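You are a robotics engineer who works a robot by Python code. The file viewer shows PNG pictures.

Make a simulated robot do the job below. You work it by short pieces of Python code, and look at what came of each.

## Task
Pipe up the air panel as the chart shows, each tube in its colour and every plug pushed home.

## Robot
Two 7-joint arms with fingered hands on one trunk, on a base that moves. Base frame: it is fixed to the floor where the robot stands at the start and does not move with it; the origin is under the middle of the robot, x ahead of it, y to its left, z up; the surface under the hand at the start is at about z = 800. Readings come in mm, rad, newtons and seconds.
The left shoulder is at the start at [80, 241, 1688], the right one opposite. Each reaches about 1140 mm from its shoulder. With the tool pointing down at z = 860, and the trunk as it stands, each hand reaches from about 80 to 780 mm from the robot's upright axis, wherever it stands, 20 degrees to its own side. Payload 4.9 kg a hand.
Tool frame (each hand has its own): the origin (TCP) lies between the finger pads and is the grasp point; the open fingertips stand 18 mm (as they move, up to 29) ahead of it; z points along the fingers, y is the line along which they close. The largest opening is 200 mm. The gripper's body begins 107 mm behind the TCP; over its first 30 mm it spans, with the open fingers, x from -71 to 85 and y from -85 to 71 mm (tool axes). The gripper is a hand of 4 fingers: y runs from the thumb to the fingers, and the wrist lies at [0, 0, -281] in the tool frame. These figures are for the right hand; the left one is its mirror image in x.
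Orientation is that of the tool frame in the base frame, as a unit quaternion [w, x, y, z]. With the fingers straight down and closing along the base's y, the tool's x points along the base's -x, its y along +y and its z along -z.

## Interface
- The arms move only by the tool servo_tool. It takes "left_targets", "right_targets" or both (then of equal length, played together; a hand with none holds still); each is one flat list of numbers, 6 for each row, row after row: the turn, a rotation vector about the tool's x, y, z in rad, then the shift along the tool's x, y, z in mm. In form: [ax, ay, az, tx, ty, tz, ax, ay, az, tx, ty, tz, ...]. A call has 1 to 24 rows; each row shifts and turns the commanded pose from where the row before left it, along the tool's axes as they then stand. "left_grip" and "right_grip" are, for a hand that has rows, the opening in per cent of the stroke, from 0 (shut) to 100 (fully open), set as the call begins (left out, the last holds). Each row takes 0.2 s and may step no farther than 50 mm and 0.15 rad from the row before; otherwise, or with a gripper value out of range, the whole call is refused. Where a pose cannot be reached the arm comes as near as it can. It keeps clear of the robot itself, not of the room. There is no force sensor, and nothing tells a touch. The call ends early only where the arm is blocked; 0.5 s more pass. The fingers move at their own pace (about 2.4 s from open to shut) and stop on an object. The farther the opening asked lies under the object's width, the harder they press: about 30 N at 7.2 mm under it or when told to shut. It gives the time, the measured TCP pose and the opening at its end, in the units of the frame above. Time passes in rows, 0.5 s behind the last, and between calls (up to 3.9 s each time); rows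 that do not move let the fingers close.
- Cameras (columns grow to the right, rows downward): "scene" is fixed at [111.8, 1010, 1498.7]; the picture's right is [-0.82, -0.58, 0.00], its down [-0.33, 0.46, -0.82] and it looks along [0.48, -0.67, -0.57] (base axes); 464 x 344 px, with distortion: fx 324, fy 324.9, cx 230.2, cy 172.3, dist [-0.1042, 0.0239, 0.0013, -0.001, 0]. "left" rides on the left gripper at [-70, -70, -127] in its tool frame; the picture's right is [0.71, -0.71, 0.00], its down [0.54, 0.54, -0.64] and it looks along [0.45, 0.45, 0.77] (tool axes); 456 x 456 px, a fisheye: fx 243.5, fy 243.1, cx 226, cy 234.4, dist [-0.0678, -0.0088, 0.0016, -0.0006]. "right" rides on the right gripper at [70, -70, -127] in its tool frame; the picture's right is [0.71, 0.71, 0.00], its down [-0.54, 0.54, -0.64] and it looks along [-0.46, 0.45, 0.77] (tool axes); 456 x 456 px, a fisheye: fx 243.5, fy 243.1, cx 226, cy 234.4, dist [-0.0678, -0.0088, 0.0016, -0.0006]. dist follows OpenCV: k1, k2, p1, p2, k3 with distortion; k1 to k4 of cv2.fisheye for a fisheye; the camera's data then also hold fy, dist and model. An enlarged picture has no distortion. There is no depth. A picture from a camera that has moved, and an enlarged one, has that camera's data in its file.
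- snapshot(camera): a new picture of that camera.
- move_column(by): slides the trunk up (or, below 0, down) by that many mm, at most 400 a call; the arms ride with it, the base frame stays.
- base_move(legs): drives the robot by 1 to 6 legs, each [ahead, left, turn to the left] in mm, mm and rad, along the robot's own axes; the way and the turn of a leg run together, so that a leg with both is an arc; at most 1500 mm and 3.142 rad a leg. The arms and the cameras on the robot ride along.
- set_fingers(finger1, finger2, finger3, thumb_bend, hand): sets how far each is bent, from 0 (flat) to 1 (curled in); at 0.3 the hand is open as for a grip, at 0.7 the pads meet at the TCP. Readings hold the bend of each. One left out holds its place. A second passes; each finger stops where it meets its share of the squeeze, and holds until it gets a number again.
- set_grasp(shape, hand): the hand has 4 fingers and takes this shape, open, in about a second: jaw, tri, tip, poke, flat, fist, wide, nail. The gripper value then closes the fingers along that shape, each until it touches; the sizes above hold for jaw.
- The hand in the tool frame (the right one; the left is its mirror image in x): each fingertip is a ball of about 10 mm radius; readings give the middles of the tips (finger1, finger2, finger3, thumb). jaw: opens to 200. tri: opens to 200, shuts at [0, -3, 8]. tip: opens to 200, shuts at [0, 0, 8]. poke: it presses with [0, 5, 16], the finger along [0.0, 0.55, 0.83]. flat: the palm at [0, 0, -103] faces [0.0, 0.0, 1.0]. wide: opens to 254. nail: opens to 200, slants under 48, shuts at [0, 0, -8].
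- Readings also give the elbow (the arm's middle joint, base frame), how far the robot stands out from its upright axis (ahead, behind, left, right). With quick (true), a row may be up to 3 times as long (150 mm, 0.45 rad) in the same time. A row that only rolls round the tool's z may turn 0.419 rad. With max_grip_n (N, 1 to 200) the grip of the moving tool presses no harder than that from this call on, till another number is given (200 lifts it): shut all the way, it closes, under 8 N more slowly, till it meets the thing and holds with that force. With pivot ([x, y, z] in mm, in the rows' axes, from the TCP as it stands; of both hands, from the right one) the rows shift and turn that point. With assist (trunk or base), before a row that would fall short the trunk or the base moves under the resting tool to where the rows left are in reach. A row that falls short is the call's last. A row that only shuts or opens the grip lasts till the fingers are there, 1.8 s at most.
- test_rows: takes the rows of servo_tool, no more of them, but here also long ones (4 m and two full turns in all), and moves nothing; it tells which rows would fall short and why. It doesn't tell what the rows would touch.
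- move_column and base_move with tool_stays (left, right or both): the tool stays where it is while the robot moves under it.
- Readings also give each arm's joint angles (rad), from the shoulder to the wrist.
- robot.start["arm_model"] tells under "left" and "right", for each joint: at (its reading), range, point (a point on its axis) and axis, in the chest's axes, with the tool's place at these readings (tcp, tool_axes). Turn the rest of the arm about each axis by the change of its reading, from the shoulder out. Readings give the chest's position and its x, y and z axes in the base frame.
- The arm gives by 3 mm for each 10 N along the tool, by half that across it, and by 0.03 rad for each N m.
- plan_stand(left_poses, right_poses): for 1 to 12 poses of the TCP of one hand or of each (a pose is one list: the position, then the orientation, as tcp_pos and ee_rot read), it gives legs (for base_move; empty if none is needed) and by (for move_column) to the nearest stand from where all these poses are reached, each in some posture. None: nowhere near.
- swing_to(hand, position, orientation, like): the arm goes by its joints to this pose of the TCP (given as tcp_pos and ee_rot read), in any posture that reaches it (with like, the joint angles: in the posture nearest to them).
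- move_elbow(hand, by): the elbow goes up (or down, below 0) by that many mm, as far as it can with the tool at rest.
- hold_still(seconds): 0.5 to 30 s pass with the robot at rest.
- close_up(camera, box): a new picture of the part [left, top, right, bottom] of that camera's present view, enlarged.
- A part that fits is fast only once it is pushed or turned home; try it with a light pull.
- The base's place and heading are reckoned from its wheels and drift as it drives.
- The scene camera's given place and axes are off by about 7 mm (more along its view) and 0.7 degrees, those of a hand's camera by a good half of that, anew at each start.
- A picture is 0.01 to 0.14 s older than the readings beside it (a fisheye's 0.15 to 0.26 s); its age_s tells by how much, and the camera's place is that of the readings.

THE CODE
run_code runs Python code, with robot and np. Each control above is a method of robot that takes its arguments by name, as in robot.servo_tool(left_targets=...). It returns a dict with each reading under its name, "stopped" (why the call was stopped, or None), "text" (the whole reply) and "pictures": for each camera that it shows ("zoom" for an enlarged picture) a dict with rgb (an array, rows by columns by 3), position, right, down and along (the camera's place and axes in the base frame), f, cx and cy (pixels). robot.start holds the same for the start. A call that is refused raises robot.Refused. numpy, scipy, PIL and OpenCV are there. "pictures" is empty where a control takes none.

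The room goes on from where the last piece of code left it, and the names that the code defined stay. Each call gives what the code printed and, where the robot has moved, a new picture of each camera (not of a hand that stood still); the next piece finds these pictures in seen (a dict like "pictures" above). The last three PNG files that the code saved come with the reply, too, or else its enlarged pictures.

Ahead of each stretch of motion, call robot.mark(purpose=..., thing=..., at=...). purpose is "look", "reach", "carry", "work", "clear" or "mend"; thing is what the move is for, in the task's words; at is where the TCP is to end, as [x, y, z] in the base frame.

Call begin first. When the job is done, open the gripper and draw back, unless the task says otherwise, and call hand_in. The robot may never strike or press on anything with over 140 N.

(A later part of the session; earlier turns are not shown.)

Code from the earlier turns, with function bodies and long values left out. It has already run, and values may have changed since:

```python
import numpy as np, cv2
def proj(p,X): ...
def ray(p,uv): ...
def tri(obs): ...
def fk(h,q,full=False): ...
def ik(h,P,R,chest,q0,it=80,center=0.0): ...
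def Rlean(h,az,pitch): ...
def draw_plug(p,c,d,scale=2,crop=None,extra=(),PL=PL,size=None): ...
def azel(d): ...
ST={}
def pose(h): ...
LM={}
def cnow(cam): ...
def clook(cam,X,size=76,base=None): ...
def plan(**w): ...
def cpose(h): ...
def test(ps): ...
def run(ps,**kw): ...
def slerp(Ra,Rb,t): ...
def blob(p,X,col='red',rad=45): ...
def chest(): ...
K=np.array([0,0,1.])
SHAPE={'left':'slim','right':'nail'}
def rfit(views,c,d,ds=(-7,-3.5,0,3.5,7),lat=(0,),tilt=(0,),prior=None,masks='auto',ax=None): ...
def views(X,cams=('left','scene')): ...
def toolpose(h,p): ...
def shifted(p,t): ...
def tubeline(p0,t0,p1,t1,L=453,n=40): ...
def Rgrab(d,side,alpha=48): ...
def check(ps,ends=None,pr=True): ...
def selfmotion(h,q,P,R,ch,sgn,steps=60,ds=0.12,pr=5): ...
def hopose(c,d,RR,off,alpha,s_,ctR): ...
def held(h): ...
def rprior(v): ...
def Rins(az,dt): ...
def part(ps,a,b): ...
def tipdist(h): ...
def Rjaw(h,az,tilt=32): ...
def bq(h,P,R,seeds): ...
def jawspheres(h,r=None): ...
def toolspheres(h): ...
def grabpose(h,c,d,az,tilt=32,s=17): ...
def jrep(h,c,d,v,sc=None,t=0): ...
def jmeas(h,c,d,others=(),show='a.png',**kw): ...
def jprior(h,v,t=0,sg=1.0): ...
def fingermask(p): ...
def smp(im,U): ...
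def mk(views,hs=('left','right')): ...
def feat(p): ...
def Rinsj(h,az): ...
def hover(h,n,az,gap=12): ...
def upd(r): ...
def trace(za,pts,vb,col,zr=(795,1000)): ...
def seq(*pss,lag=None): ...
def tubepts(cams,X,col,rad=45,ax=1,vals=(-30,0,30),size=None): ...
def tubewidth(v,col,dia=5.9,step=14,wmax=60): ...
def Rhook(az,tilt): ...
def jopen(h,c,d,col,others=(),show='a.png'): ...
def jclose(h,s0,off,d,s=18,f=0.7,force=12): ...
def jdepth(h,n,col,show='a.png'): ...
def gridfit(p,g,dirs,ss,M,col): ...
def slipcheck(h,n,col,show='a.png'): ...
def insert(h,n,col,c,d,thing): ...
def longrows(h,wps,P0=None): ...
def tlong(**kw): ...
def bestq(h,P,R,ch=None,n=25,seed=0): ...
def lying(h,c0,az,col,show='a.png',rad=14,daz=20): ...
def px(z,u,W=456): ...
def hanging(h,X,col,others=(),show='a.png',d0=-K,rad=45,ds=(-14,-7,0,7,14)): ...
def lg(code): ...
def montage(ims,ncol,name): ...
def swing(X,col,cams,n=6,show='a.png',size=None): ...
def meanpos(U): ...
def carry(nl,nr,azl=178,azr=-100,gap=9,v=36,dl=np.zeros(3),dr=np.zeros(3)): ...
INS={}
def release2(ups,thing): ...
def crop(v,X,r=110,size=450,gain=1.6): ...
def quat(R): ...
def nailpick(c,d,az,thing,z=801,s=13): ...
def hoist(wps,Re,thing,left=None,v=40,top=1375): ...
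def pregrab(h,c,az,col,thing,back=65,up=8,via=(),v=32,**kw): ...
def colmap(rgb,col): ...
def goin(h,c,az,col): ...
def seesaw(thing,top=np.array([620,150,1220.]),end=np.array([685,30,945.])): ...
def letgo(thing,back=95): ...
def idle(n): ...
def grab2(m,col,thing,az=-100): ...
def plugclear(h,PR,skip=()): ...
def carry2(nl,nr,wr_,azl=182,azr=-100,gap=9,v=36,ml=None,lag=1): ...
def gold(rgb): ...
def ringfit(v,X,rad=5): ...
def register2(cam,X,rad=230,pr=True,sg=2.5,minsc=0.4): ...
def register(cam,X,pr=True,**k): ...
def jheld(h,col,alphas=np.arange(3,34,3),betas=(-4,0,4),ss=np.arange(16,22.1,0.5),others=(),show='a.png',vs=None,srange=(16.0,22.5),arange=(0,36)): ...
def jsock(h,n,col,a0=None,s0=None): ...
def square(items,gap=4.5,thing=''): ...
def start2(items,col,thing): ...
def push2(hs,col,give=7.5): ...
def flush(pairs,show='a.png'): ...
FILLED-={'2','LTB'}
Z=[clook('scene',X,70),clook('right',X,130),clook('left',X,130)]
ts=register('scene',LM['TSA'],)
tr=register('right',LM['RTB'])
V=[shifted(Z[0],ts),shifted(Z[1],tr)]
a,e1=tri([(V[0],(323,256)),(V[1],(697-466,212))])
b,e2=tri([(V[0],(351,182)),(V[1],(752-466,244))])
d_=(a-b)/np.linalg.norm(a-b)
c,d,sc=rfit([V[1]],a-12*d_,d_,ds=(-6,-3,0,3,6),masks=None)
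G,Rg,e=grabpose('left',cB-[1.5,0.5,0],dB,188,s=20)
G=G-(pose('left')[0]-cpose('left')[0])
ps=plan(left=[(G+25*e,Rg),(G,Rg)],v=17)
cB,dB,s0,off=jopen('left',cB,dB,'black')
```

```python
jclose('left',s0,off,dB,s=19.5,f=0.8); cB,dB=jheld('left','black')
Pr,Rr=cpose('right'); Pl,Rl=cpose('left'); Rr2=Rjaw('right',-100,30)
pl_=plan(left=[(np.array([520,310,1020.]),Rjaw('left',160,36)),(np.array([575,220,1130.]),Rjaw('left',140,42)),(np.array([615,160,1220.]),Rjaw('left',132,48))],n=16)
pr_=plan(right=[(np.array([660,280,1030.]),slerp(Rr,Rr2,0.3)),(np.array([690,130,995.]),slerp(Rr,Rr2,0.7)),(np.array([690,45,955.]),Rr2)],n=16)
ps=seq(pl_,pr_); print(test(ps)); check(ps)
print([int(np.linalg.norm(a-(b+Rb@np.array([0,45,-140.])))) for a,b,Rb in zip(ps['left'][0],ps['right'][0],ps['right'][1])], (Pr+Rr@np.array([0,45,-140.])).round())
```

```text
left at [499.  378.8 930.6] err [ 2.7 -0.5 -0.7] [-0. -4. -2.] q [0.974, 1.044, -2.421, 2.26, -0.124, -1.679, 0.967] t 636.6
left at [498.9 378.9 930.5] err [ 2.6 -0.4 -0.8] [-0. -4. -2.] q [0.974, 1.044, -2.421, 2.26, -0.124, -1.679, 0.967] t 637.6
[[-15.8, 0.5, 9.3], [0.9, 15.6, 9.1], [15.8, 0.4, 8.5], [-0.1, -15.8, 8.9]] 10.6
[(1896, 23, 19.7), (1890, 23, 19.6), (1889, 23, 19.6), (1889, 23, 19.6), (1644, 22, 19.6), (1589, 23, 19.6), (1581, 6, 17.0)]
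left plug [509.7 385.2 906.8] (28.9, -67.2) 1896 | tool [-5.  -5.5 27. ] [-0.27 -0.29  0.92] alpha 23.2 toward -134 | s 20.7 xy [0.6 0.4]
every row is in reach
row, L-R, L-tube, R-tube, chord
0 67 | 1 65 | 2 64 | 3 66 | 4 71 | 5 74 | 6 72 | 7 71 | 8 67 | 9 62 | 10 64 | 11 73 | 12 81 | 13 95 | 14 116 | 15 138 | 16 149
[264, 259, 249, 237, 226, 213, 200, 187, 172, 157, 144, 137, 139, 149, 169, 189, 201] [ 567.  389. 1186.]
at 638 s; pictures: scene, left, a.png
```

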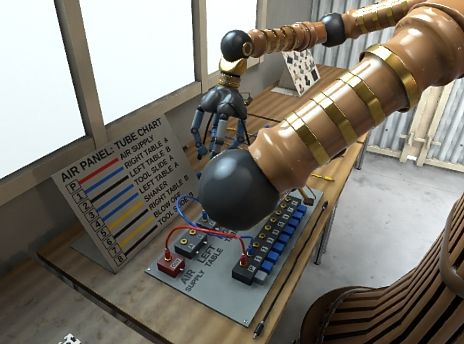

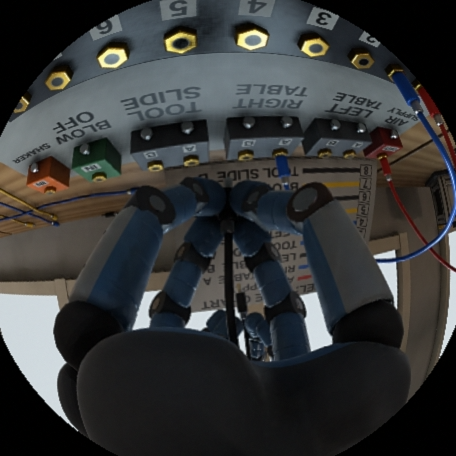

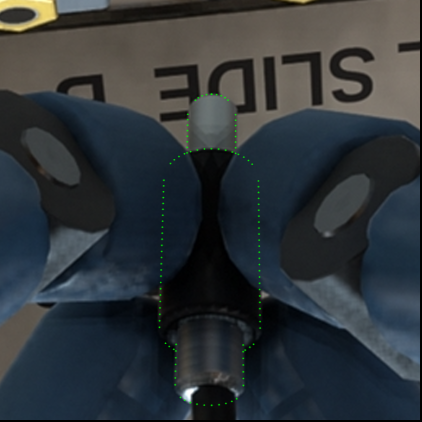

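```python
robot.mark(purpose='mend',thing='black tube caught on the right hand',at=[615,160,1220])
run(ps,right_grip=45)
```

```text
left at [ 614.9  158.6 1218.3] err [-0.1 -1.4 -1.7] [-4.  2. -0.] q [0.752, 1.707, -1.869, 2.309, 0.658, -0.737, 0.401] t 642.1
right at [688.9  45.  952.9] err [-1.1  0.  -2.1] [-2.  7.  0.] q [0.939, 0.99, -1.642, 1.593, 1.351, -1.138, -1.58] t 642.1
at 642 s; pictures: scene, right, left
```

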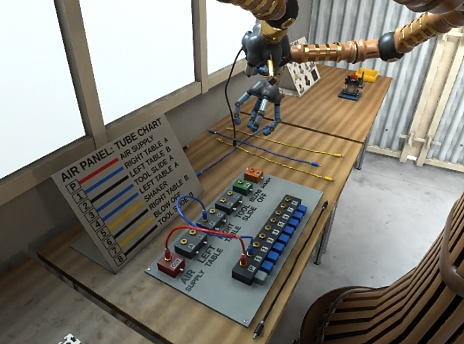

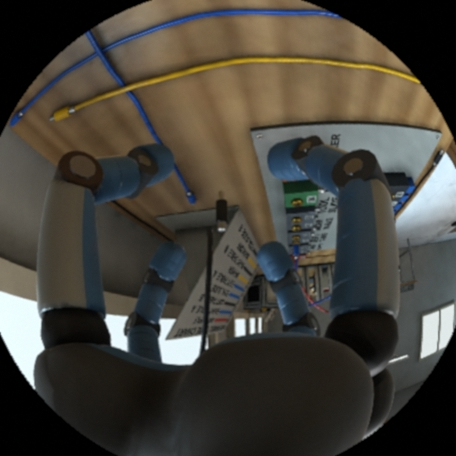

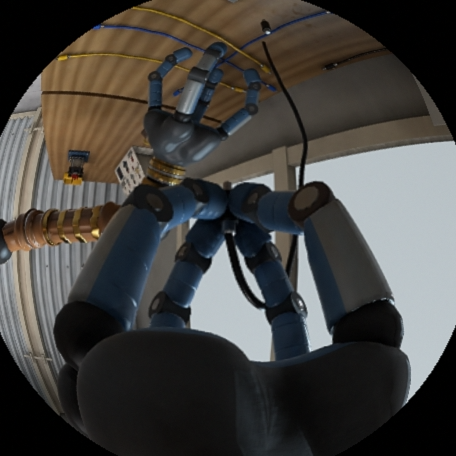

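```python
idle(50)
U=swing(np.array([705,125,880.]),'black',('right','scene'),n=2,show='b.png'); m=meanpos(U); print(m.round(1))
cA,dA,m=hanging('right',m,'black',rad=25,ds=(-7,0,7))
```

```text
right [[626, 128, 883], [626, 128, 883]]
scene [[710, 126, 883], [710, 126, 883]]
[657.2 145.1 892.5]
Traceback (most recent call last):
  File "code277", line 3, in <module>
    cA,dA,m=hanging('right',m,'black',rad=25,ds=(-7,0,7))
            ~~~~~~~^^^^^^^^^^^^^^^^^^^^^^^^^^^^^^^^^^^^^^
  File "code218", line 4, in hanging
    o=vs[0]['position']; w=ray(vs[0],u); t=((X-o)[:2]@w[:2])/(w[:2]@w[:2]); m=o+t*w
                           ~~~^^^^^^^^^
IndexError: too many indices for array: array is 0-dimensional, but 1 were indexed
at 651 s; pictures: b.png
```

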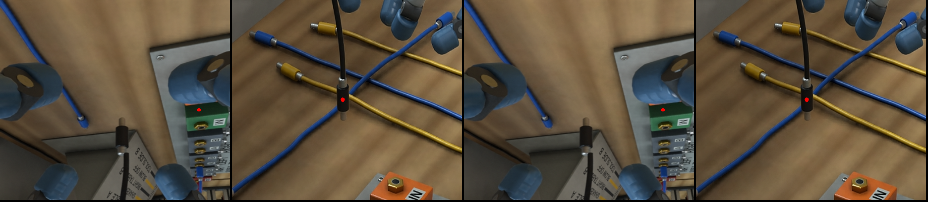

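```python
m,e=tri([(U['right'][0][0],(242,312)),U['scene'][0]]); print(m.round(1),e)
def fitat(h,m,d0=-K,ds=(-5,0,5),others=(),show='a.png'):
    vs=views(m,(h,)+tuple(others)); c,d,sc=rfit(vs[:1],m+13*d0,d0,ds=ds); print('fit',c.round(1),azel(d),sc); montage([draw_plug(v,c,d,3,40,size=380) for v in vs],2,show); return c,d
cA,dA=fitat('right',m,others=('scene',))
```

```text
[700.7 145.2 898.2] [3.68, 3.68]
fit [704.5 150.5 885.6] (-105.8, -85.8) 12.7
at 651 s; pictures: a.png
```

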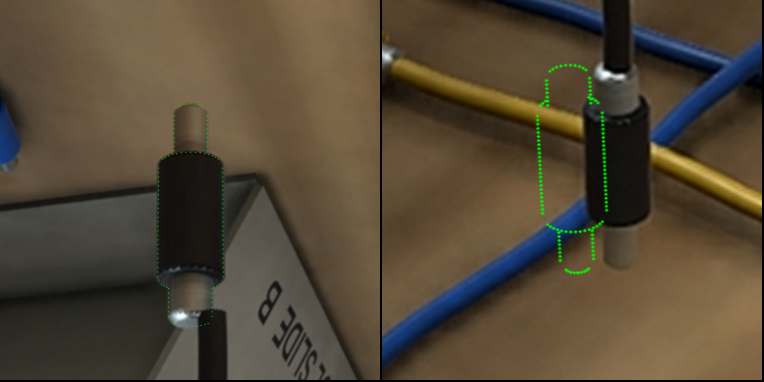

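```python
G,Rg,e=grabpose('right',np.array([703,149,885.6]),-K,-100,s=20); G=G-(pose('right')[0]-cpose('right')[0])*0.7
ps=plan(right=[(G+45*e+[0,0,4],Rg),(G,Rg)],v=18); print(test(ps))
robot.mark(purpose='reach',thing='hanging plug of the black tube',at=G.tolist())
run(ps,right_grip=33)
cA,dA,s0,off=jopen('right',cA,-K,'black')
```

```text
every row is in reach
right at [701.3 146.8 912.5] err [-1.7  2.  -1.4] [-1.  5.  6.] q [0.745, 0.923, -1.62, 1.471, 1.295, -1.035, -1.529] t 653.0
right plug [715.8 159.  885.7] (-83.8, -86.4) 11.6 | tool [-5.4 -9.5 28.9] [ 0.4  -0.42  0.81] alpha 35.5 toward -47 | s 25.6 xy [-15.6   1.3]
   s 18.9 offset(tool) [-12.9  -1.5   5.5]
at 654 s; pictures: scene, right, a.png
```

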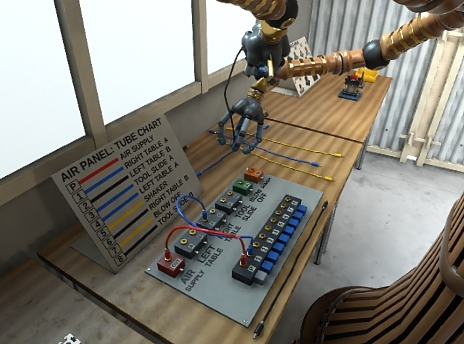

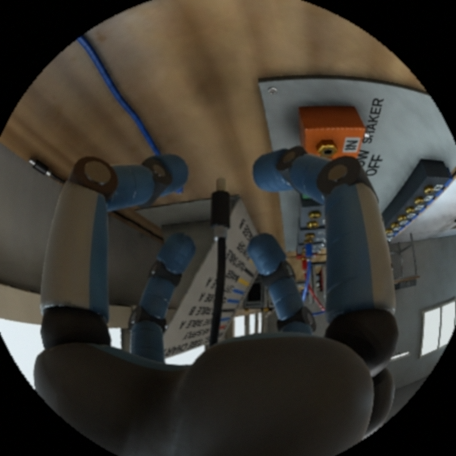

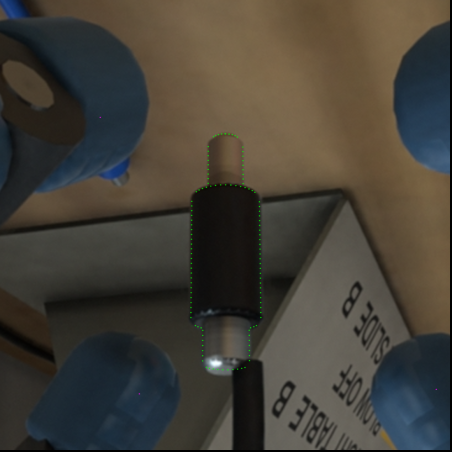

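```python
def javg(h,c,d,col,n=5,show='a.png'):
    C=[];D=[];ims=[]; base=cnow(h)
    for i in range(n):
        v=clook(h,c-14*d,int(np.clip(243*95/np.linalg.norm(c-base['position']),76,200)),base=base); u,r_=blob(v,c-13*d,col,22); c1=c
        if u is not None: c1=v['position']+ray(v,u)*np.linalg.norm(c-13*d-v['position'])+13*d
        c1,d1,sc=rfit([v],c1,d,ds=(-4,0,4)); p_,R_=toolpose(h,v); C.append(R_.T@(c1-p_)); D.append(R_.T@d1); ims.append(draw_plug(v,c1,d1,3,40,size=260))
        if i and np.linalg.norm(C[-1]-C[-2])<0.6: break
    print(np.round(C,1).tolist()); ct=np.mean(C,0); dt=np.mean(D,0); dt/=np.linalg.norm(dt); w=ct-8*K; s0=w@dt; off=w-s0*dt; print('s',round(s0,1),'off',off.round(1),'alpha',round(float(np.degrees(np.arccos(dt[2]))),1))
    montage(ims,5,show); return p_+R_@ct,R_@dt,s0,off
cA,dA,s0,off=javg('right',np.array([708,153,885.6]),-K,'black')
```

```text
[[0.6, -7.0, 28.0], [0.6, -7.0, 28.0]]
s 19.5 off [-7.2  1.   4. ] alpha 35.1
at 659 s; pictures: a.png
```

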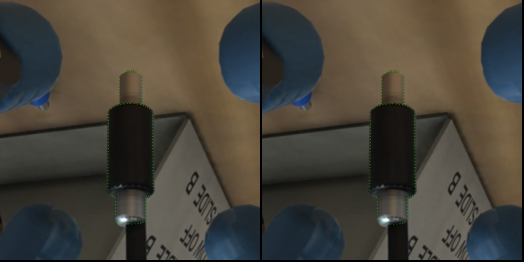

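```python
jclose('right',s0,off,dA,s=19.5,f=0.7)
def both(col):
    cA,dA=jheld('right',col,show=None); cB,dB=jheld('left',col,show=None)
    vr=views(pose('right')[0]+12*pose('right')[1][:,2],('right',))[0]; vl=views(pose('left')[0]+12*pose('left')[1][:,2],('left',))[0]
    montage([draw_plug(vl,cB,dB,3,30,size=380),draw_plug(vr,cA,dA,3,30,size=380)],2,'a.png')
both('black')
```

```text
right at [706.4 150.8 912.1] err [-0.5  1.6 -1.5] [2. 3. 3.] q [0.73, 0.922, -1.611, 1.457, 1.297, -1.031, -1.532] t 659.4
right at [706.1 150.7 912.1] err [-0.8  1.5 -1.5] [2. 3. 3.] q [0.731, 0.922, -1.611, 1.459, 1.297, -1.03, -1.531] t 661.1
[[15.4, -0.3, 7.0], [-0.3, 16.2, 7.2], [-13.3, -0.7, 7.3], [0.2, -14.0, 7.6]] 12.8
[(894, 2, 16.7), (890, 19, 17.7), (883, 19, 17.7), (868, 11, 16.7), (857, 9, 17.9), (854, 2, 17.0), (838, 9, 18.1)]
right plug [707.2 164.1 891.9] (82.6, -60.1) 894 | tool [ 1.5  0.3 23.9] [ 0.04 -0.01  1.  ] alpha 2.4 toward -19 | s 15.9 xy [0.9 0.5]
[(1493, 15, 19.9), (1477, 16, 19.8), (1467, 16, 19.8), (1436, 15, 19.8), (1358, 15, 19.9), (1247, 3, 17.2), (1209, 3, 17.1)]
left plug [ 624.1  147.1 1197.1] (-50.7, -57.4) 1493 | tool [-3.4 -3.8 26.3] [-0.2  -0.17  0.96] alpha 15.4 toward -140 | s 19.0 xy [ 0.4 -0.5]
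at 661 s; pictures: scene, right, a.png
```

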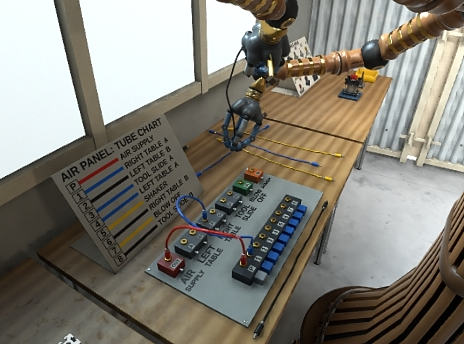

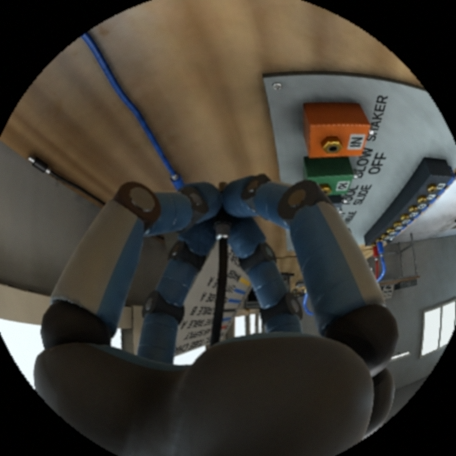

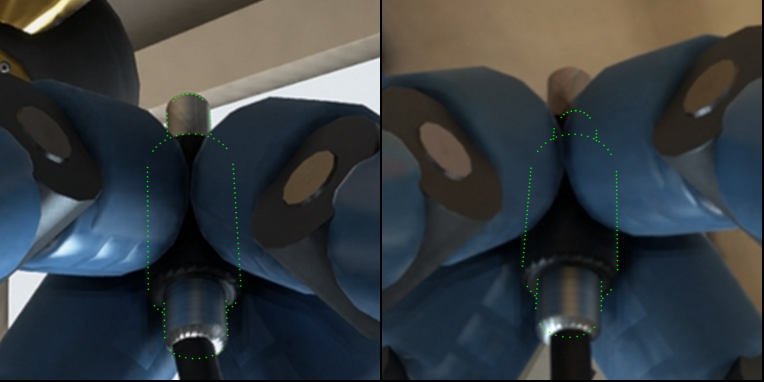

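```python
cA,dA=jheld('right','black',arange=(12,36),show='a.png')
def elbows(h,ps):
    q=np.array(ST[h+'_joint angles']); ch_=chest()
    for P,R in zip(*ps[h]): q,e1,e2=ik(h,P,R,ch_,q,it=16,center=0.0)
    return q.round(2),(fk(h,q,True)[2][3]+ch_).round()
def carryR(n,wr_,wl_,azr=-95,gap=9,v=36,lagr=1):
    Pl,Rl=cpose('left'); Pr,Rr=cpose('right'); Hr,RHr=hover('right',n,azr,gap)
    W=[(np.array(w,float) if w[2]>500 else Hr+w) for w in wr_]
    pr_=plan(right=[(w,slerp(Rr,RHr,min(1,(i+1)/max(1,len(W)-1)))) for i,w in enumerate(W)]+[(Hr,RHr)],v=v)
    pl_=plan(left=wl_,n=len(pr_['right'][0])-2)
    ps=seq(pl_,pr_,lag=[0,lagr]); print(len(ps['left'][0])-1,test(ps)); check(ps); print([int(np.linalg.norm(a-b)) for a,b in zip(ps['left'][0],ps['right'][0])]); print(elbows('left',ps)); return ps,Hr
ps,Hr=carryR('LTB',[(665,240,975),(605,400,1030),(-20,-15,130),(-22,0,60),(-6,0,20)],[(np.array([570,400,1235.]),Rjaw('left',126,48)),(np.array([520,590,1225.]),Rjaw('left',122,48)),(np.array([515,615,1165.]),Rjaw('left',122,44))])
```

```text
[(889, 19, 17.6), (879, 19, 17.7), (740, 17, 17.8), (735, 17, 17.8), (291, 3, 17.0), (273, 2, 16.7), (218, 12, 16.6)]
right plug [707.  159.8 889.2] (81.7, -76.9) 889 | tool [ 4.7 -3.7 23.9] [ 0.23 -0.23  0.95] alpha 19.0 toward -44 | s 16.8 xy [0.8 0.1]
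18 every row is in reach
row, L-R, L-tube, R-tube, chord
0 124 | 1 142 | 2 146 | 3 132 | 4 120 | 5 110 | 6 100 | 7 91 | 8 82 | 9 79 | 10 79 | 11 75 | 12 68 | 13 64 | 14 65 | 15 72 | 16 86 | 17 106 | 18 116
[320, 324, 318, 301, 286, 273, 260, 247, 235, 228, 227, 225, 221, 220, 222, 233, 253, 280, 293]
(array([ 1.42,  2.11, -2.4 ,  2.09,  0.22,  0.46,  0.25]), array([ 158.,  821., 1693.]))
at 661 s; pictures: scene, a.png
```

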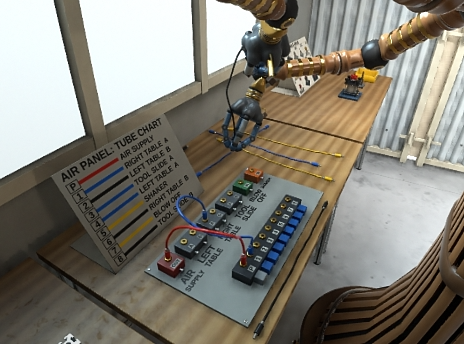

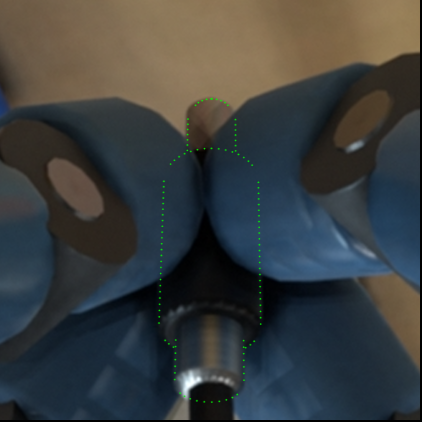

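```python
Hl,RHl=hover('left','2',185,9)
wl=[(np.array([570,400,1235.]),Rjaw('left',126,48)),(np.array([520,590,1225.]),Rjaw('left',122,48)),(np.array([515,615,1165.]),Rjaw('left',122,44)),(np.array([480,480,1080.]),Rjaw('left',155,30)),(Hl+[10,-14,85],RHl),(Hl,RHl),(Hl-[0,0,22],RHl),(Hl+[-75,0,10],RHl),(np.array([370,380,950.]),RHl),(np.array([570,200,1030.]),Rjaw('left',130,36))]
r=tlong(left=wl); print(ST['left_elbow'])
```

```text
every row is in reach
left fingertips at the last pose, as now bent (base frame): [[560.0, 196.0, 1018.0], [570.0, 184.0, 1030.0], [586.0, 198.0, 1030.0], [575.0, 210.0, 1018.0]]
[416.9, 702.9, 1537.9]
at 661 s; pictures: scene
```

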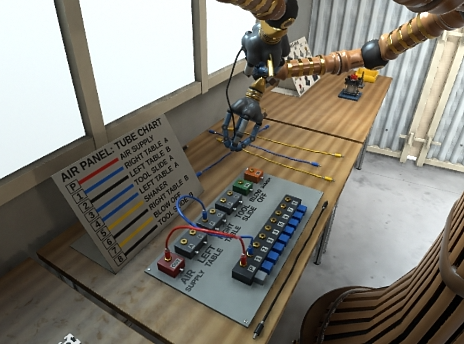

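```python
robot.mark(purpose='carry',thing='black tube to left table B',at=Hr.tolist())
run(ps)
cA,dA,iA=jsock('right','LTB','black'); z1=robot.close_up(camera='scene',box=[130,100,290,280])['pictures']['zoom']; montage([iA,z1['rgb']],2,'a.png')
```

```text
left at [ 514.7  615.6 1164.1] err [-0.3  0.6 -0.9] [ 1. -0. -2.] q [1.524, 2.019, -2.26, 2.105, -0.138, 0.443, 0.564] t 665.8
right at [578.  533.2 889.5] err [-0.6  2.8 -1.3] [2. 1. 5.] q [-0.178, 1.011, -1.511, 1.117, 1.091, -1.049, -0.963] t 665.8
reg right [ 2.3  0.1 -0.5] sd [0.2 0.5 0.6] [('LTB', 0.78, 0.0), ('RTB', 0.92, 0.3)]
[(792, 17, 17.8), (389, 23, 18.2), (326, 23, 18.1), (270, 19, 20.4), (242, 23, 18.2), (234, 18, 20.5), (217, 18, 20.4)]
right plug [577.4 536.6 864.8] (121.3, -88.2) 792 | tool [ 4.4 -3.1 24. ] [ 0.23 -0.2   0.95] alpha 17.5 toward -41 | s 16.8 xy [0.6 0.2]
tip-hole [-3.2  4.2  8.1] (121.3, -88.2)
at 666 s; pictures: scene, right, left, a.png
```

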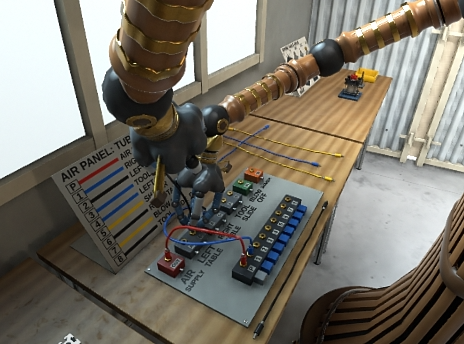

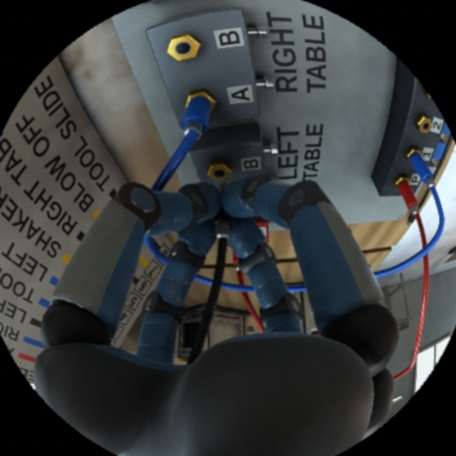

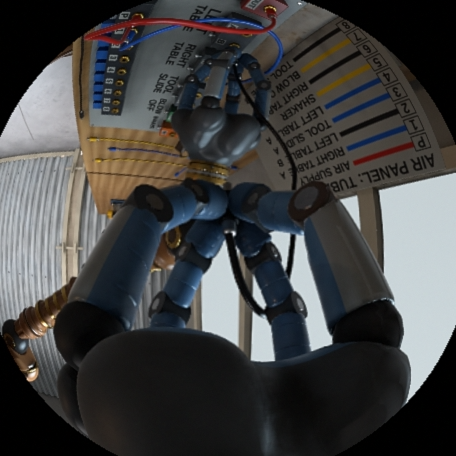

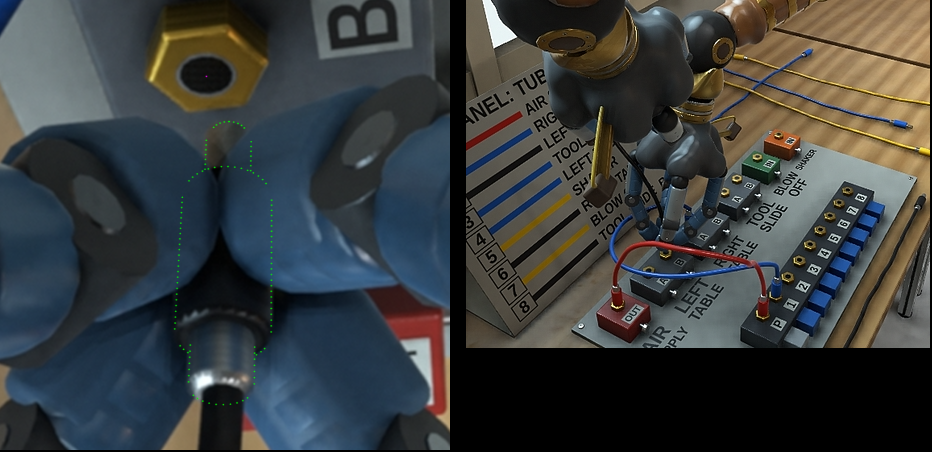

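```python
cA,dA,iA=jsock('right','LTB','black'); montage([iA],1,'c.png')
tipe=cA+13*dA-LM['LTB']
if np.linalg.norm(tipe-[-3.2,4.2,8.1])<2.5 and start2([('right','LTB',cA,dA)],'black','black tube plug into left table B'): push2(('right',),'black',give=8)
```

```text
reg right [ 2.3  0.1 -0.5] sd [0.2 0.5 0.6] [('LTB', 0.77, 0.0), ('RTB', 0.92, 0.3)]
[(833, 18, 17.8), (686, 8, 18.8), (580, 10, 19.3), (287, 19, 20.4), (275, 18, 20.5), (241, 18, 20.4), (221, 18, 20.5)]
right plug [577.4 536.6 864.8] (122.2, -88.2) 833 | tool [ 4.5 -3.1 24. ] [ 0.23 -0.2   0.95] alpha 17.5 toward -41 | s 16.8 xy [0.7 0.2]
tip-hole [-3.3  4.2  8.1] (122.2, -88.2)
right at [580.6 530.5 876.2] err [-0.6  3.3 -0.7] [-1.  2.  5.] q [-0.199, 1.009, -1.518, 1.084, 1.075, -1.051, -0.965] t 667.2
right no-slip tip-hole [ 0.2  0.1 -5. ] slip 0.0 give 0.6
right at [580.6 531.3 867.6] err [-0.6  4.1  5.7] [-1.  2.  5.] q [-0.211, 0.997, -1.511, 1.051, 1.077, -1.035, -0.983] t 668.9
right gap if no slip -1.8 give 7.0
at 669 s; pictures: scene, right, c.png, b.png, a.png
```

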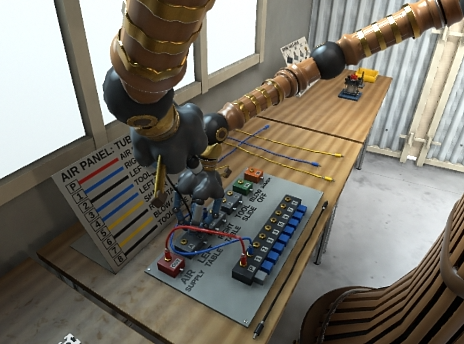

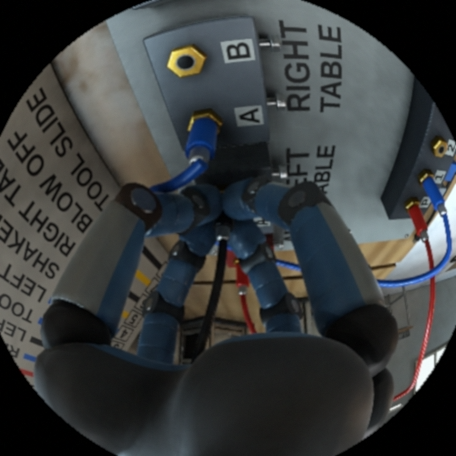

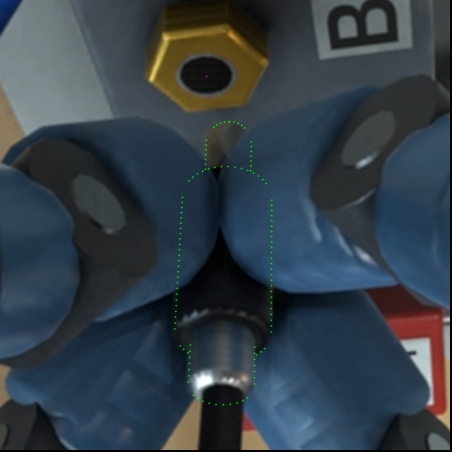

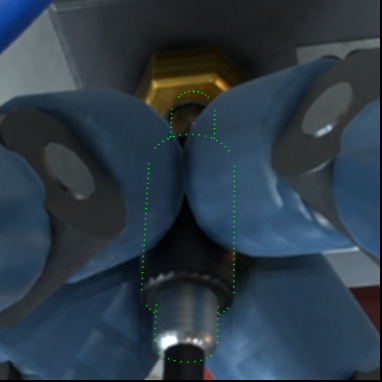

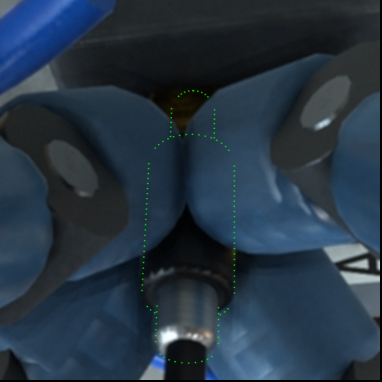

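```python
release2({'right':INS['right'][-1]+1.5},'black tube plug in left table B'); FILLED|={'LTB'}
flush([('right','LTB')],'b.png')
Pr,Rr=cpose('right')
run(plan(right=[(Pr+[0,-4,28],Rr),(Pr+[-5,-35,75],Rr),(Pr+[0,-75,130],Rr)],v=22))
```

```text
right at [580.8 530.4 867.5] err [-0.4  3.2 -2.9] [-5.  3.  5.] q [-0.208, 0.998, -1.513, 1.061, 1.072, -1.044, -0.976] t 670.0
right at [580.8 529.2 869.5] err [-0.4  2.  -0.9] [-4. -0.  0.] q [-0.204, 0.998, -1.513, 1.068, 1.066, -1.044, -0.967] t 671.3
right at [581.6 452.5 999. ] err [ 0.4  0.3 -1.4] [-0.  3. -1.] q [0.072, 1.098, -1.538, 1.51, 1.093, -1.26, -0.843] t 674.5
at 674 s; pictures: scene, right, b.png
```

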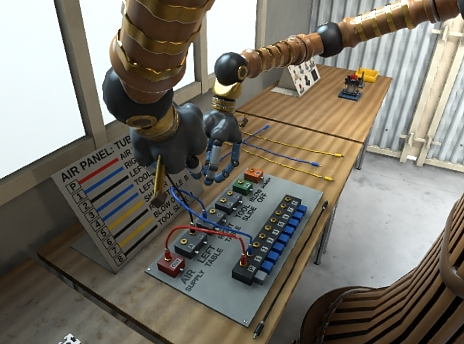

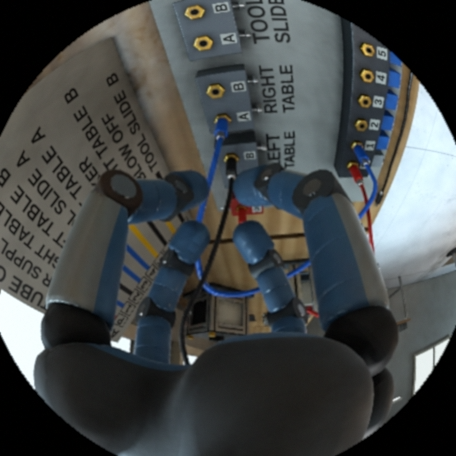

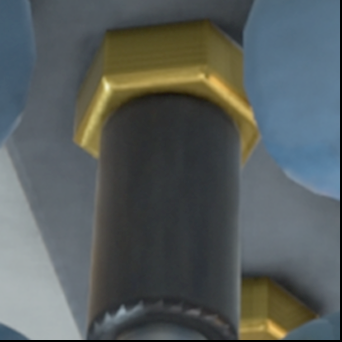

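```python
def carryL(n,via,azl=185,gap=9,v=30,right=None,lagl=2):
    Hl,RHl=hover('left',n,azl,gap); Rl=cpose('left')[1]
    pl_=plan(left=[(np.array(w,float),slerp(Rl,RHl,f)) for w,f in via]+[(Hl+[6,-10,80],slerp(Rl,RHl,0.92)),(Hl+[0,0,25],RHl),(Hl,RHl)],v=v)
    ps=pl_ if right is None else seq(pl_,plan(right=right,v=42),lag=[lagl,0])
    t=test(ps); print(len(ps['left'][0])-1,t,'plugclear',plugclear('left',hover('left',n,azl,-13))); check(ps); return ps,Hl,t.startswith('every')
Pr,Rr=cpose('right'); Rp=Rlean('right',174,0)
ps,Hl,ok=carryL('2',[((478,490,1085),0.5)],azl=188,right=[(np.array([565,300,1010.]),slerp(Rr,Rp,0.3)),(np.array([500,110,985.]),slerp(Rr,Rp,0.7))])
if ok:
    robot.mark(purpose='carry',thing='black tube to port 2',at=Hl.tolist()); run(ps)
    cB,dB,iB=jsock('left','2','black'); z1=robot.close_up(camera='scene',box=[150,140,300,290])['pictures']['zoom']; montage([iB,z1['rgb']],2,'a.png')
```

```text
16 every row is in reach plugclear 7.2
row, L-R, L-tube, R-tube, chord
0 120 | 1 139 | 2 173 | 3 188 | 4 189 | 5 193 | 6 197 | 7 207 | 8 223 | 9 237 | 10 236 | 11 226 | 12 222 | 13 226 | 14 231 | 15 230 | 16 230
left at [404.5 464.3 892.3] err [ 0.2 -1.3 -0.6] [1. 1. 1.] q [1.101, 1.375, -2.492, 2.328, 0.429, -1.187, 0.998] t 678.9
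right at [499.3 108.6 981.9] err [-0.7 -1.4 -3.1] [ 3.  2. -1.] q [0.841, 1.052, -1.84, 2.122, 0.976, -1.538, -0.37] t 678.9
reg left [ 1.4  1.7 -0.6] sd [1.4 1.1 1.4] [('5', 0.87, 0.1), ('6', 0.81, 0.1), ('7', 0.66, 0.3)]
[(1345, 12, 19.3), (1345, 12, 19.3), (1336, 12, 19.4), (1335, 12, 19.3), (1322, 12, 19.5), (1316, 12, 19.2), (1254, 12, 19.5)]
left plug [407.4 466.1 865.1] (7.2, -86.6) 1345 | tool [-2.7 -3.2 25.6] [-0.16 -0.13  0.98] alpha 12.0 toward -141 | s 18.0 xy [ 0.3 -0.9]
tip-hole [ 0.5 -2.3  8.5] (7.2, -86.6)
at 679 s; pictures: scene, right, left, a.png
```

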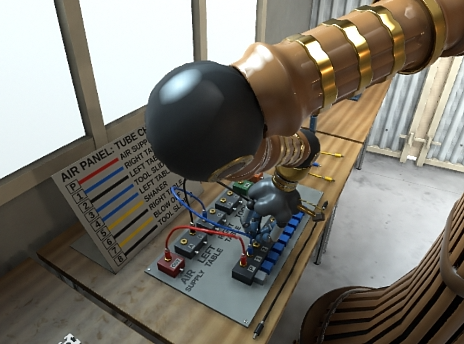

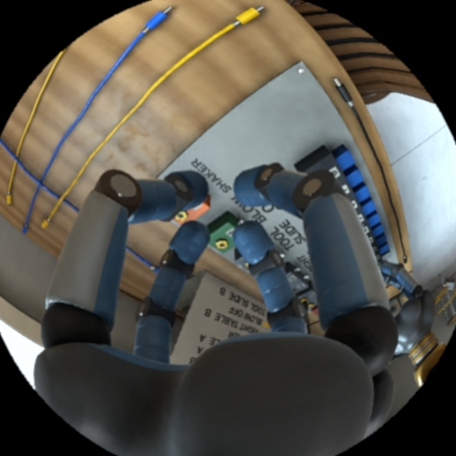

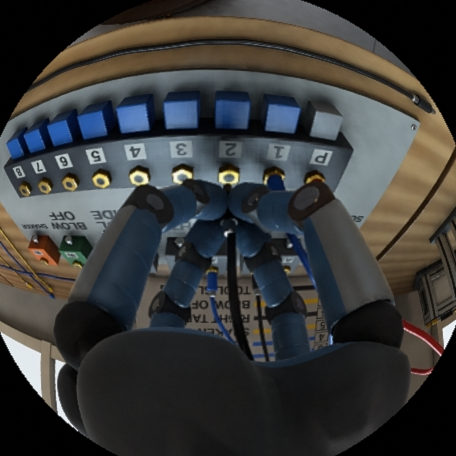

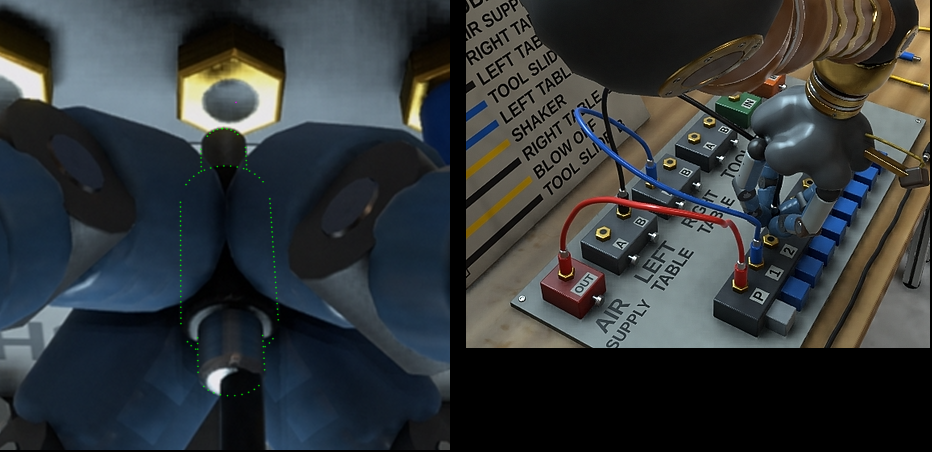

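```python
def gold(rgb):
    I=cv2.GaussianBlur(rgb.astype(np.float32),(0,0),0.8); g=np.clip(((I[...,0]+I[...,1])/2-I[...,2])/(I.sum(-1)+30)/0.10,0,1)
    return g.astype(np.float32),np.clip((I[...,:2].mean(-1)-175)/60,0,1).astype(np.float32)
def ringfit(v,X,rad=5):
    G_=gold(v['rgb']); a=np.linspace(0,2*np.pi,48,endpoint=False); C=np.c_[np.cos(a),np.sin(a),0*a]; out=[]
    for g in(G_[0],np.maximum(G_[0],G_[1])):
        ctr=np.zeros(3)
        for st,rd in((0.5,rad),(0.1,0.6)):
            o=np.arange(-rd,rd+1e-6,st); D=np.array([[x,y,0] for x in o for y in o])+ctr
            f=lambda r: smp(g,proj(v,(X+D[:,None,:]+r*C[None]).reshape(-1,3))).reshape(len(D),-1)
            sc=(np.clip(np.minimum(f(4.75),f(5.6))-np.maximum(f(3.95),f(3.0)),-0.2,1)).mean(1)
            w=sc>=sc.max()-0.015; ctr=D[w].mean(0)
        out.append((float(sc.max()),X+ctr))
    sc,Y=max(out,key=lambda t:t[0]); return Y,sc
cB,dB,iB=jsock('left','2','black'); montage([iB],1,'a.png')
```

```text
reg left [ 2.3  1.  -1.5] sd [0.5 0.1 0.5] [('2', 0.9, 0.0), ('3', 0.72, 0.0), ('4', 0.59, 0.1), ('5', 0.87, 0.1), ('6', 0.8, 0.1), ('7', 0.66, 0.1)]
[(1458, 11, 20.2), (1406, 11, 19.9), (1329, 12, 19.4), (1323, 12, 19.4), (1322, 12, 19.3), (1318, 12, 19.3), (1289, 12, 19.2)]
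left plug [408.  466.3 864.2] (8.5, -85.3) 1458 | tool [-2.4 -3.  26.5] [-0.14 -0.12  0.98] alpha 10.7 toward -141 | s 18.9 xy [ 0.4 -0.8]
tip-hole [ 0.5 -1.3  8.5] (8.5, -85.3)
at 679 s; pictures: a.png
```

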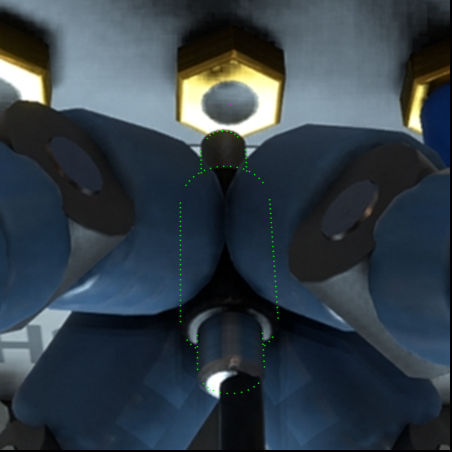

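```python
if start2([('left','2',cB,dB)],'black','black tube plug into port 2'):
    push2(('left',),'black',give=8)
```

```text
left at [407.2 467.3 877.3] err [ 0.1 -0.1 -1.2] [-5. -1. -3.] q [1.07, 1.396, -2.473, 2.271, 0.557, -1.108, 0.949] t 680.4
left no-slip tip-hole [ 0.6  0.5 -6.5] slip 0.5 give -0.5
left at [406.7 466.  870. ] err [-0.4 -1.4  6.5] [-1. -1. -1.] q [1.066, 1.379, -2.482, 2.251, 0.546, -1.107, 0.946] t 682.2
left gap if no slip -1.6 give 7.2
at 682 s; pictures: scene, left, b.png, a.png
```

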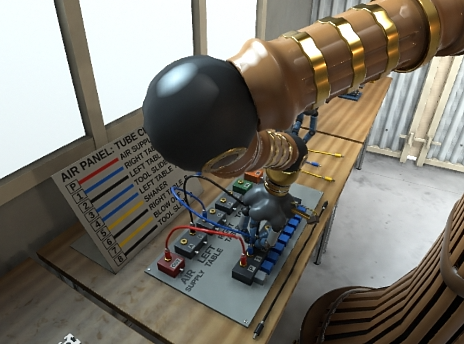

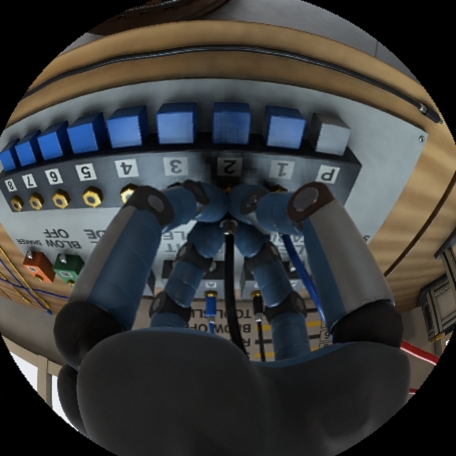

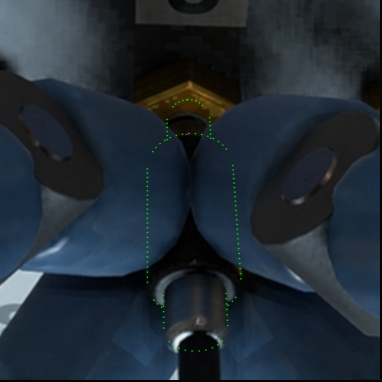

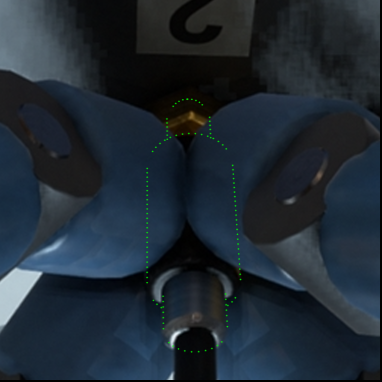

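```python
release2({'left':INS['left'][-1]+1.5},'black tube plug in port 2'); FILLED|={'2'}
flush([('left','2')],'b.png')
cA,dA=lying('right',[362,5,805.8],180,'yellow',show=None)
g=cA-13*dA; Rp=Rlean('right',azel(dA)[0]%360-6,0)
Pl,Rl=cpose('left')
robot.mark(purpose='reach',thing='yellow tube plug (port 5 to shaker)',at=[float(g[0]),float(g[1]),801])
upd(robot.set_grasp(shape='nail',hand='right')); SHAPE['right']='nail'
ps=seq(plan(left=[(Pl+[-3,0,28],Rl),(Pl+[-35,-3,36],Rl),(Pl+[-72,-8,42],Rl)],n=8),plan(right=[(np.array([g[0],g[1],905.]),Rp)],n=11)); print(test(ps))
run(ps,right_grip=13,max_grip_n=12)
cA,dA=lying('right',cA,azel(dA)[0]%360,'yellow')
```

```text
left at [406.3 466.1 870.8] err [-0.8 -1.3 -1.3] [-5. -1. -2.] q [1.068, 1.382, -2.48, 2.257, 0.55, -1.108, 0.946] t 682.8
left at [407.4 467.  872.1] err [ 0.3 -0.4 -0. ] [-3. -2. -3.] q [1.07, 1.384, -2.478, 2.258, 0.546, -1.108, 0.946] t 684.0
plug [363.5  -2.5 805.8] (-172.4, -0.1) 1.6 (111, 111, 0.06)
every row is in reach
left at [336.3 457.6 914.1] err [ 1.2 -1.8 -0. ] [ 2.  2. -1.] q [1.134, 1.396, -2.545, 2.457, 0.449, -1.243, 1.028] t 688.6
right at [ 3.758e+02 -1.000e-01  9.018e+02] err [-0.6  0.7 -3.2] [ 2.  4. -2.] q [1.18, 1.066, -2.232, 2.281, 0.768, -1.475, -0.279] t 688.6
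plug [ 3.647e+02 -2.000e-01  8.058e+02] (-172.7, -0.0) 1.55 (116, 118, 0.07)
at 689 s; pictures: scene, right, left, b.png, a.png
```

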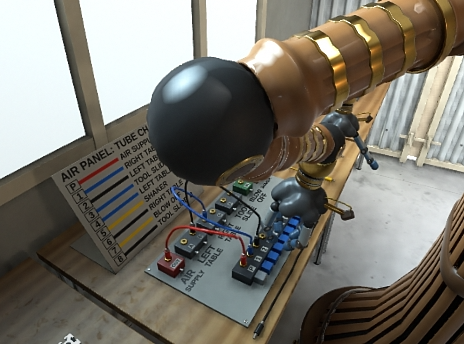

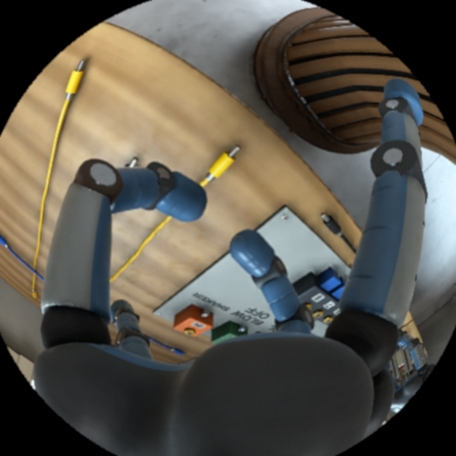

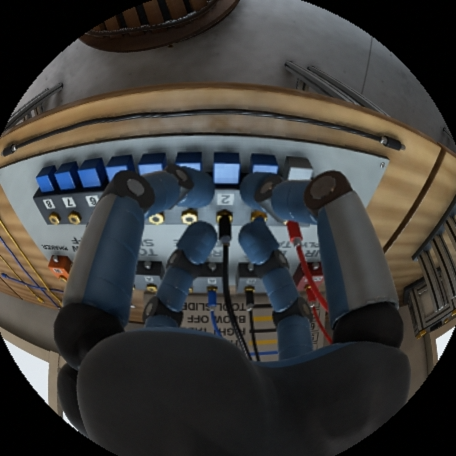

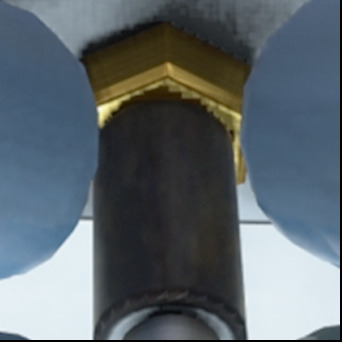

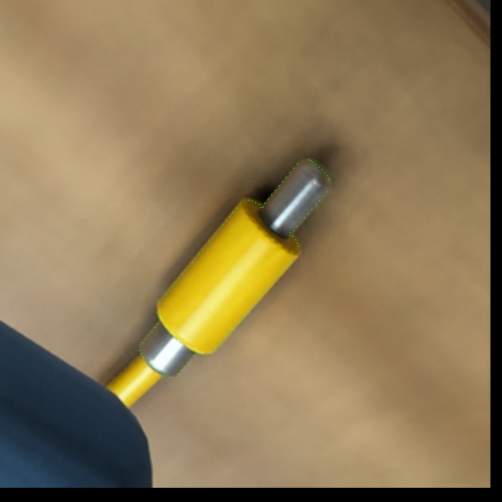

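```python
np.set_printoptions(suppress=True)
nailpick(cA,dA,179,'yellow tube plug (port 5 to shaker)')
```

```text
right at [376.2   1.3 801.6] err [-1.8  0.3 -1. ] [6. 6. 1.] q [1.176, 0.976, -2.347, 2.066, 0.66, -1.321, -0.295] t 690.2
right at [375.9   1.5 801.7] err [-2.1  0.5 -0.9] [6. 6. 1.] q [1.176, 0.976, -2.349, 2.066, 0.66, -1.321, -0.293] t 690.9
[[145.0, 0.5, -12.4], [0.2, 15.4, -7.4], [-146.4, 0.1, -14.2], [-0.5, -16.1, -7.8]] 13.1
right at [376.6   0.9 833.3] err [-1.4 -0.1 -1.3] [ 6.  6. -1.] q [1.185, 0.998, -2.313, 2.135, 0.688, -1.377, -0.284] t 692.3
[[123.6, 0.0, 2.9], [-0.5, 13.9, -8.4], [-120.8, 0.0, 3.6], [0.2, -15.7, -7.8]] 10.9
at 692 s; pictures: scene, right, a.png
```

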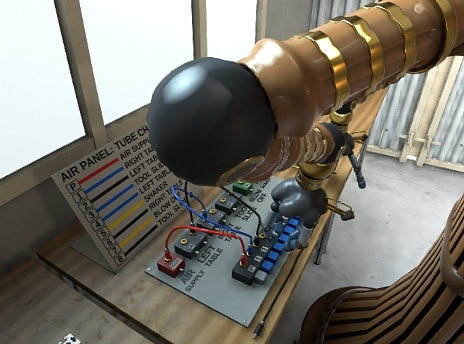

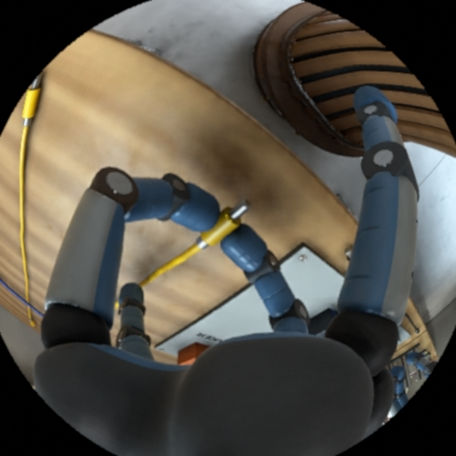

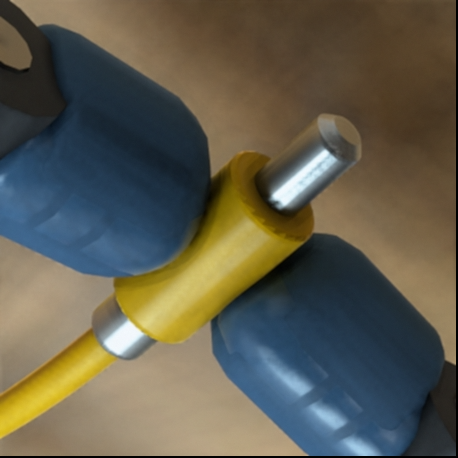

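```python
def leftwait(c,az=125,back=90,via=None):
    G,Rg,e=grabpose('left',np.array(c,float),-K,az,s=20); Pl,Rl=cpose('left')
    via=via or [((Pl[0]+25,Pl[1]-85,955),0.1),((480,min(260,Pl[1]-150),985),0.55)]
    return [(np.array(w,float),slerp(Rl,Rg,f)) for w,f in via]+[(G+back*e+[0,0,12],Rg)]
def hoist(wps,Re,thing,left=None,v=40,top=1375,lagl=3):
    P,R=cpose('right'); n=len(wps); L=np.cumsum([np.linalg.norm(b-a) for a,b in zip([P]+wps[:-1],wps)]); fr=np.clip(L/L[-1]*1.12,0,1)
    pr_=plan(right=[(w,slerp(R,Re,f)) for w,f in zip(wps,fr)],v=v); W=wps[-1]
    zs=[z for z in(1310,1316,1320,1323,1326,1328.5,1331,1334,1339,1348,1360,1370) if W[2]<z<top]+[top]
    Pr=np.vstack([pr_['right'][0],[[W[0],W[1],z] for z in zs]]); Rr=np.array(list(pr_['right'][1])+[Re]*len(zs)); full={'right':(Pr,Rr)}
    if left is not None: full=seq(full,plan(left=left,v=34),lag=[0,lagl])
    k=len(pr_['right'][0]); k=min(24,max(k-1,(len(plan(left=left,v=34)['left'][0])+lagl-1) if left is not None else 0))
    p1={h:(P_[:k+1],R_[:k+1]) for h,(P_,R_) in full.items()}; p2={h:(P_[k:],R_[k:]) for h,(P_,R_) in full.items()}
    t=test(p1); print(k,len(Pr),t); check(full); assert t.startswith('every')
    robot.mark(purpose='carry',thing=thing,at=[float(W[0]),float(W[1]),top])
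    run(p1,right_grip=0,max_grip_n=10,**({'left_grip':31} if left is not None else {}))
    if np.linalg.norm(p2.get('left',p2['right'])[0][-1]-p2.get('left',p2['right'])[0][0])<0.1: p2.pop('left')
    run(p2); print(ST['right_gripper_width'])
hoist([np.array([425,-5,950.]),np.array([545,5,1120.]),np.array([660,40,1305.])],Rlean('right',85,-62),'yellow tube',left=leftwait([662,8,860]))
cB,dB,m=hanging('left',[662,8,873],'yellow')
```

```text
19 32 every row is in reach
row, L-R, L-tube, R-tube, chord
0 326 | 1 331 | 2 334 | 3 340 | 4 330 | 5 294 | 6 264 | 7 231 | 8 201 | 9 175 | 10 155 | 11 143 | 12 141 | 13 152 | 14 177 | 15 183 | 16 187 | 17 181 | 18 183 | 19 187 | 20 191 | 21 194 | 22 196 | 23 199 | 24 201 | 25 203 | 26 205 | 27 208 | 28 214 | 29 222 | 30 229 | 31 233
right at [ 659.5   39.3 1307.1] err [-0.5 -0.7 -2.9] [6. 3. 2.] q [1.077, 1.058, -1.222, 1.843, 1.946, -1.269, 0.719] t 697.4
left at [605.5  84.9 898.3] err [-2.4 -0.3 -0.5] [-3.  4. -4.] q [0.346, 1.368, -2.225, 1.759, 0.602, -0.604, 0.274] t 697.4
right at [ 660.5   40.5 1371. ] err [ 0.5  0.5 -4. ] [6. 3. 2.] q [1.044, 1.143, -1.145, 1.85, 2.005, -1.281, 0.799] t 700.4
10.3
guess [660.2   6.7 870.4] fit [657.5  10.6 860.8] (48.7, -89.8) 14.0
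at 702 s; pictures: scene, right, left, a.png
```

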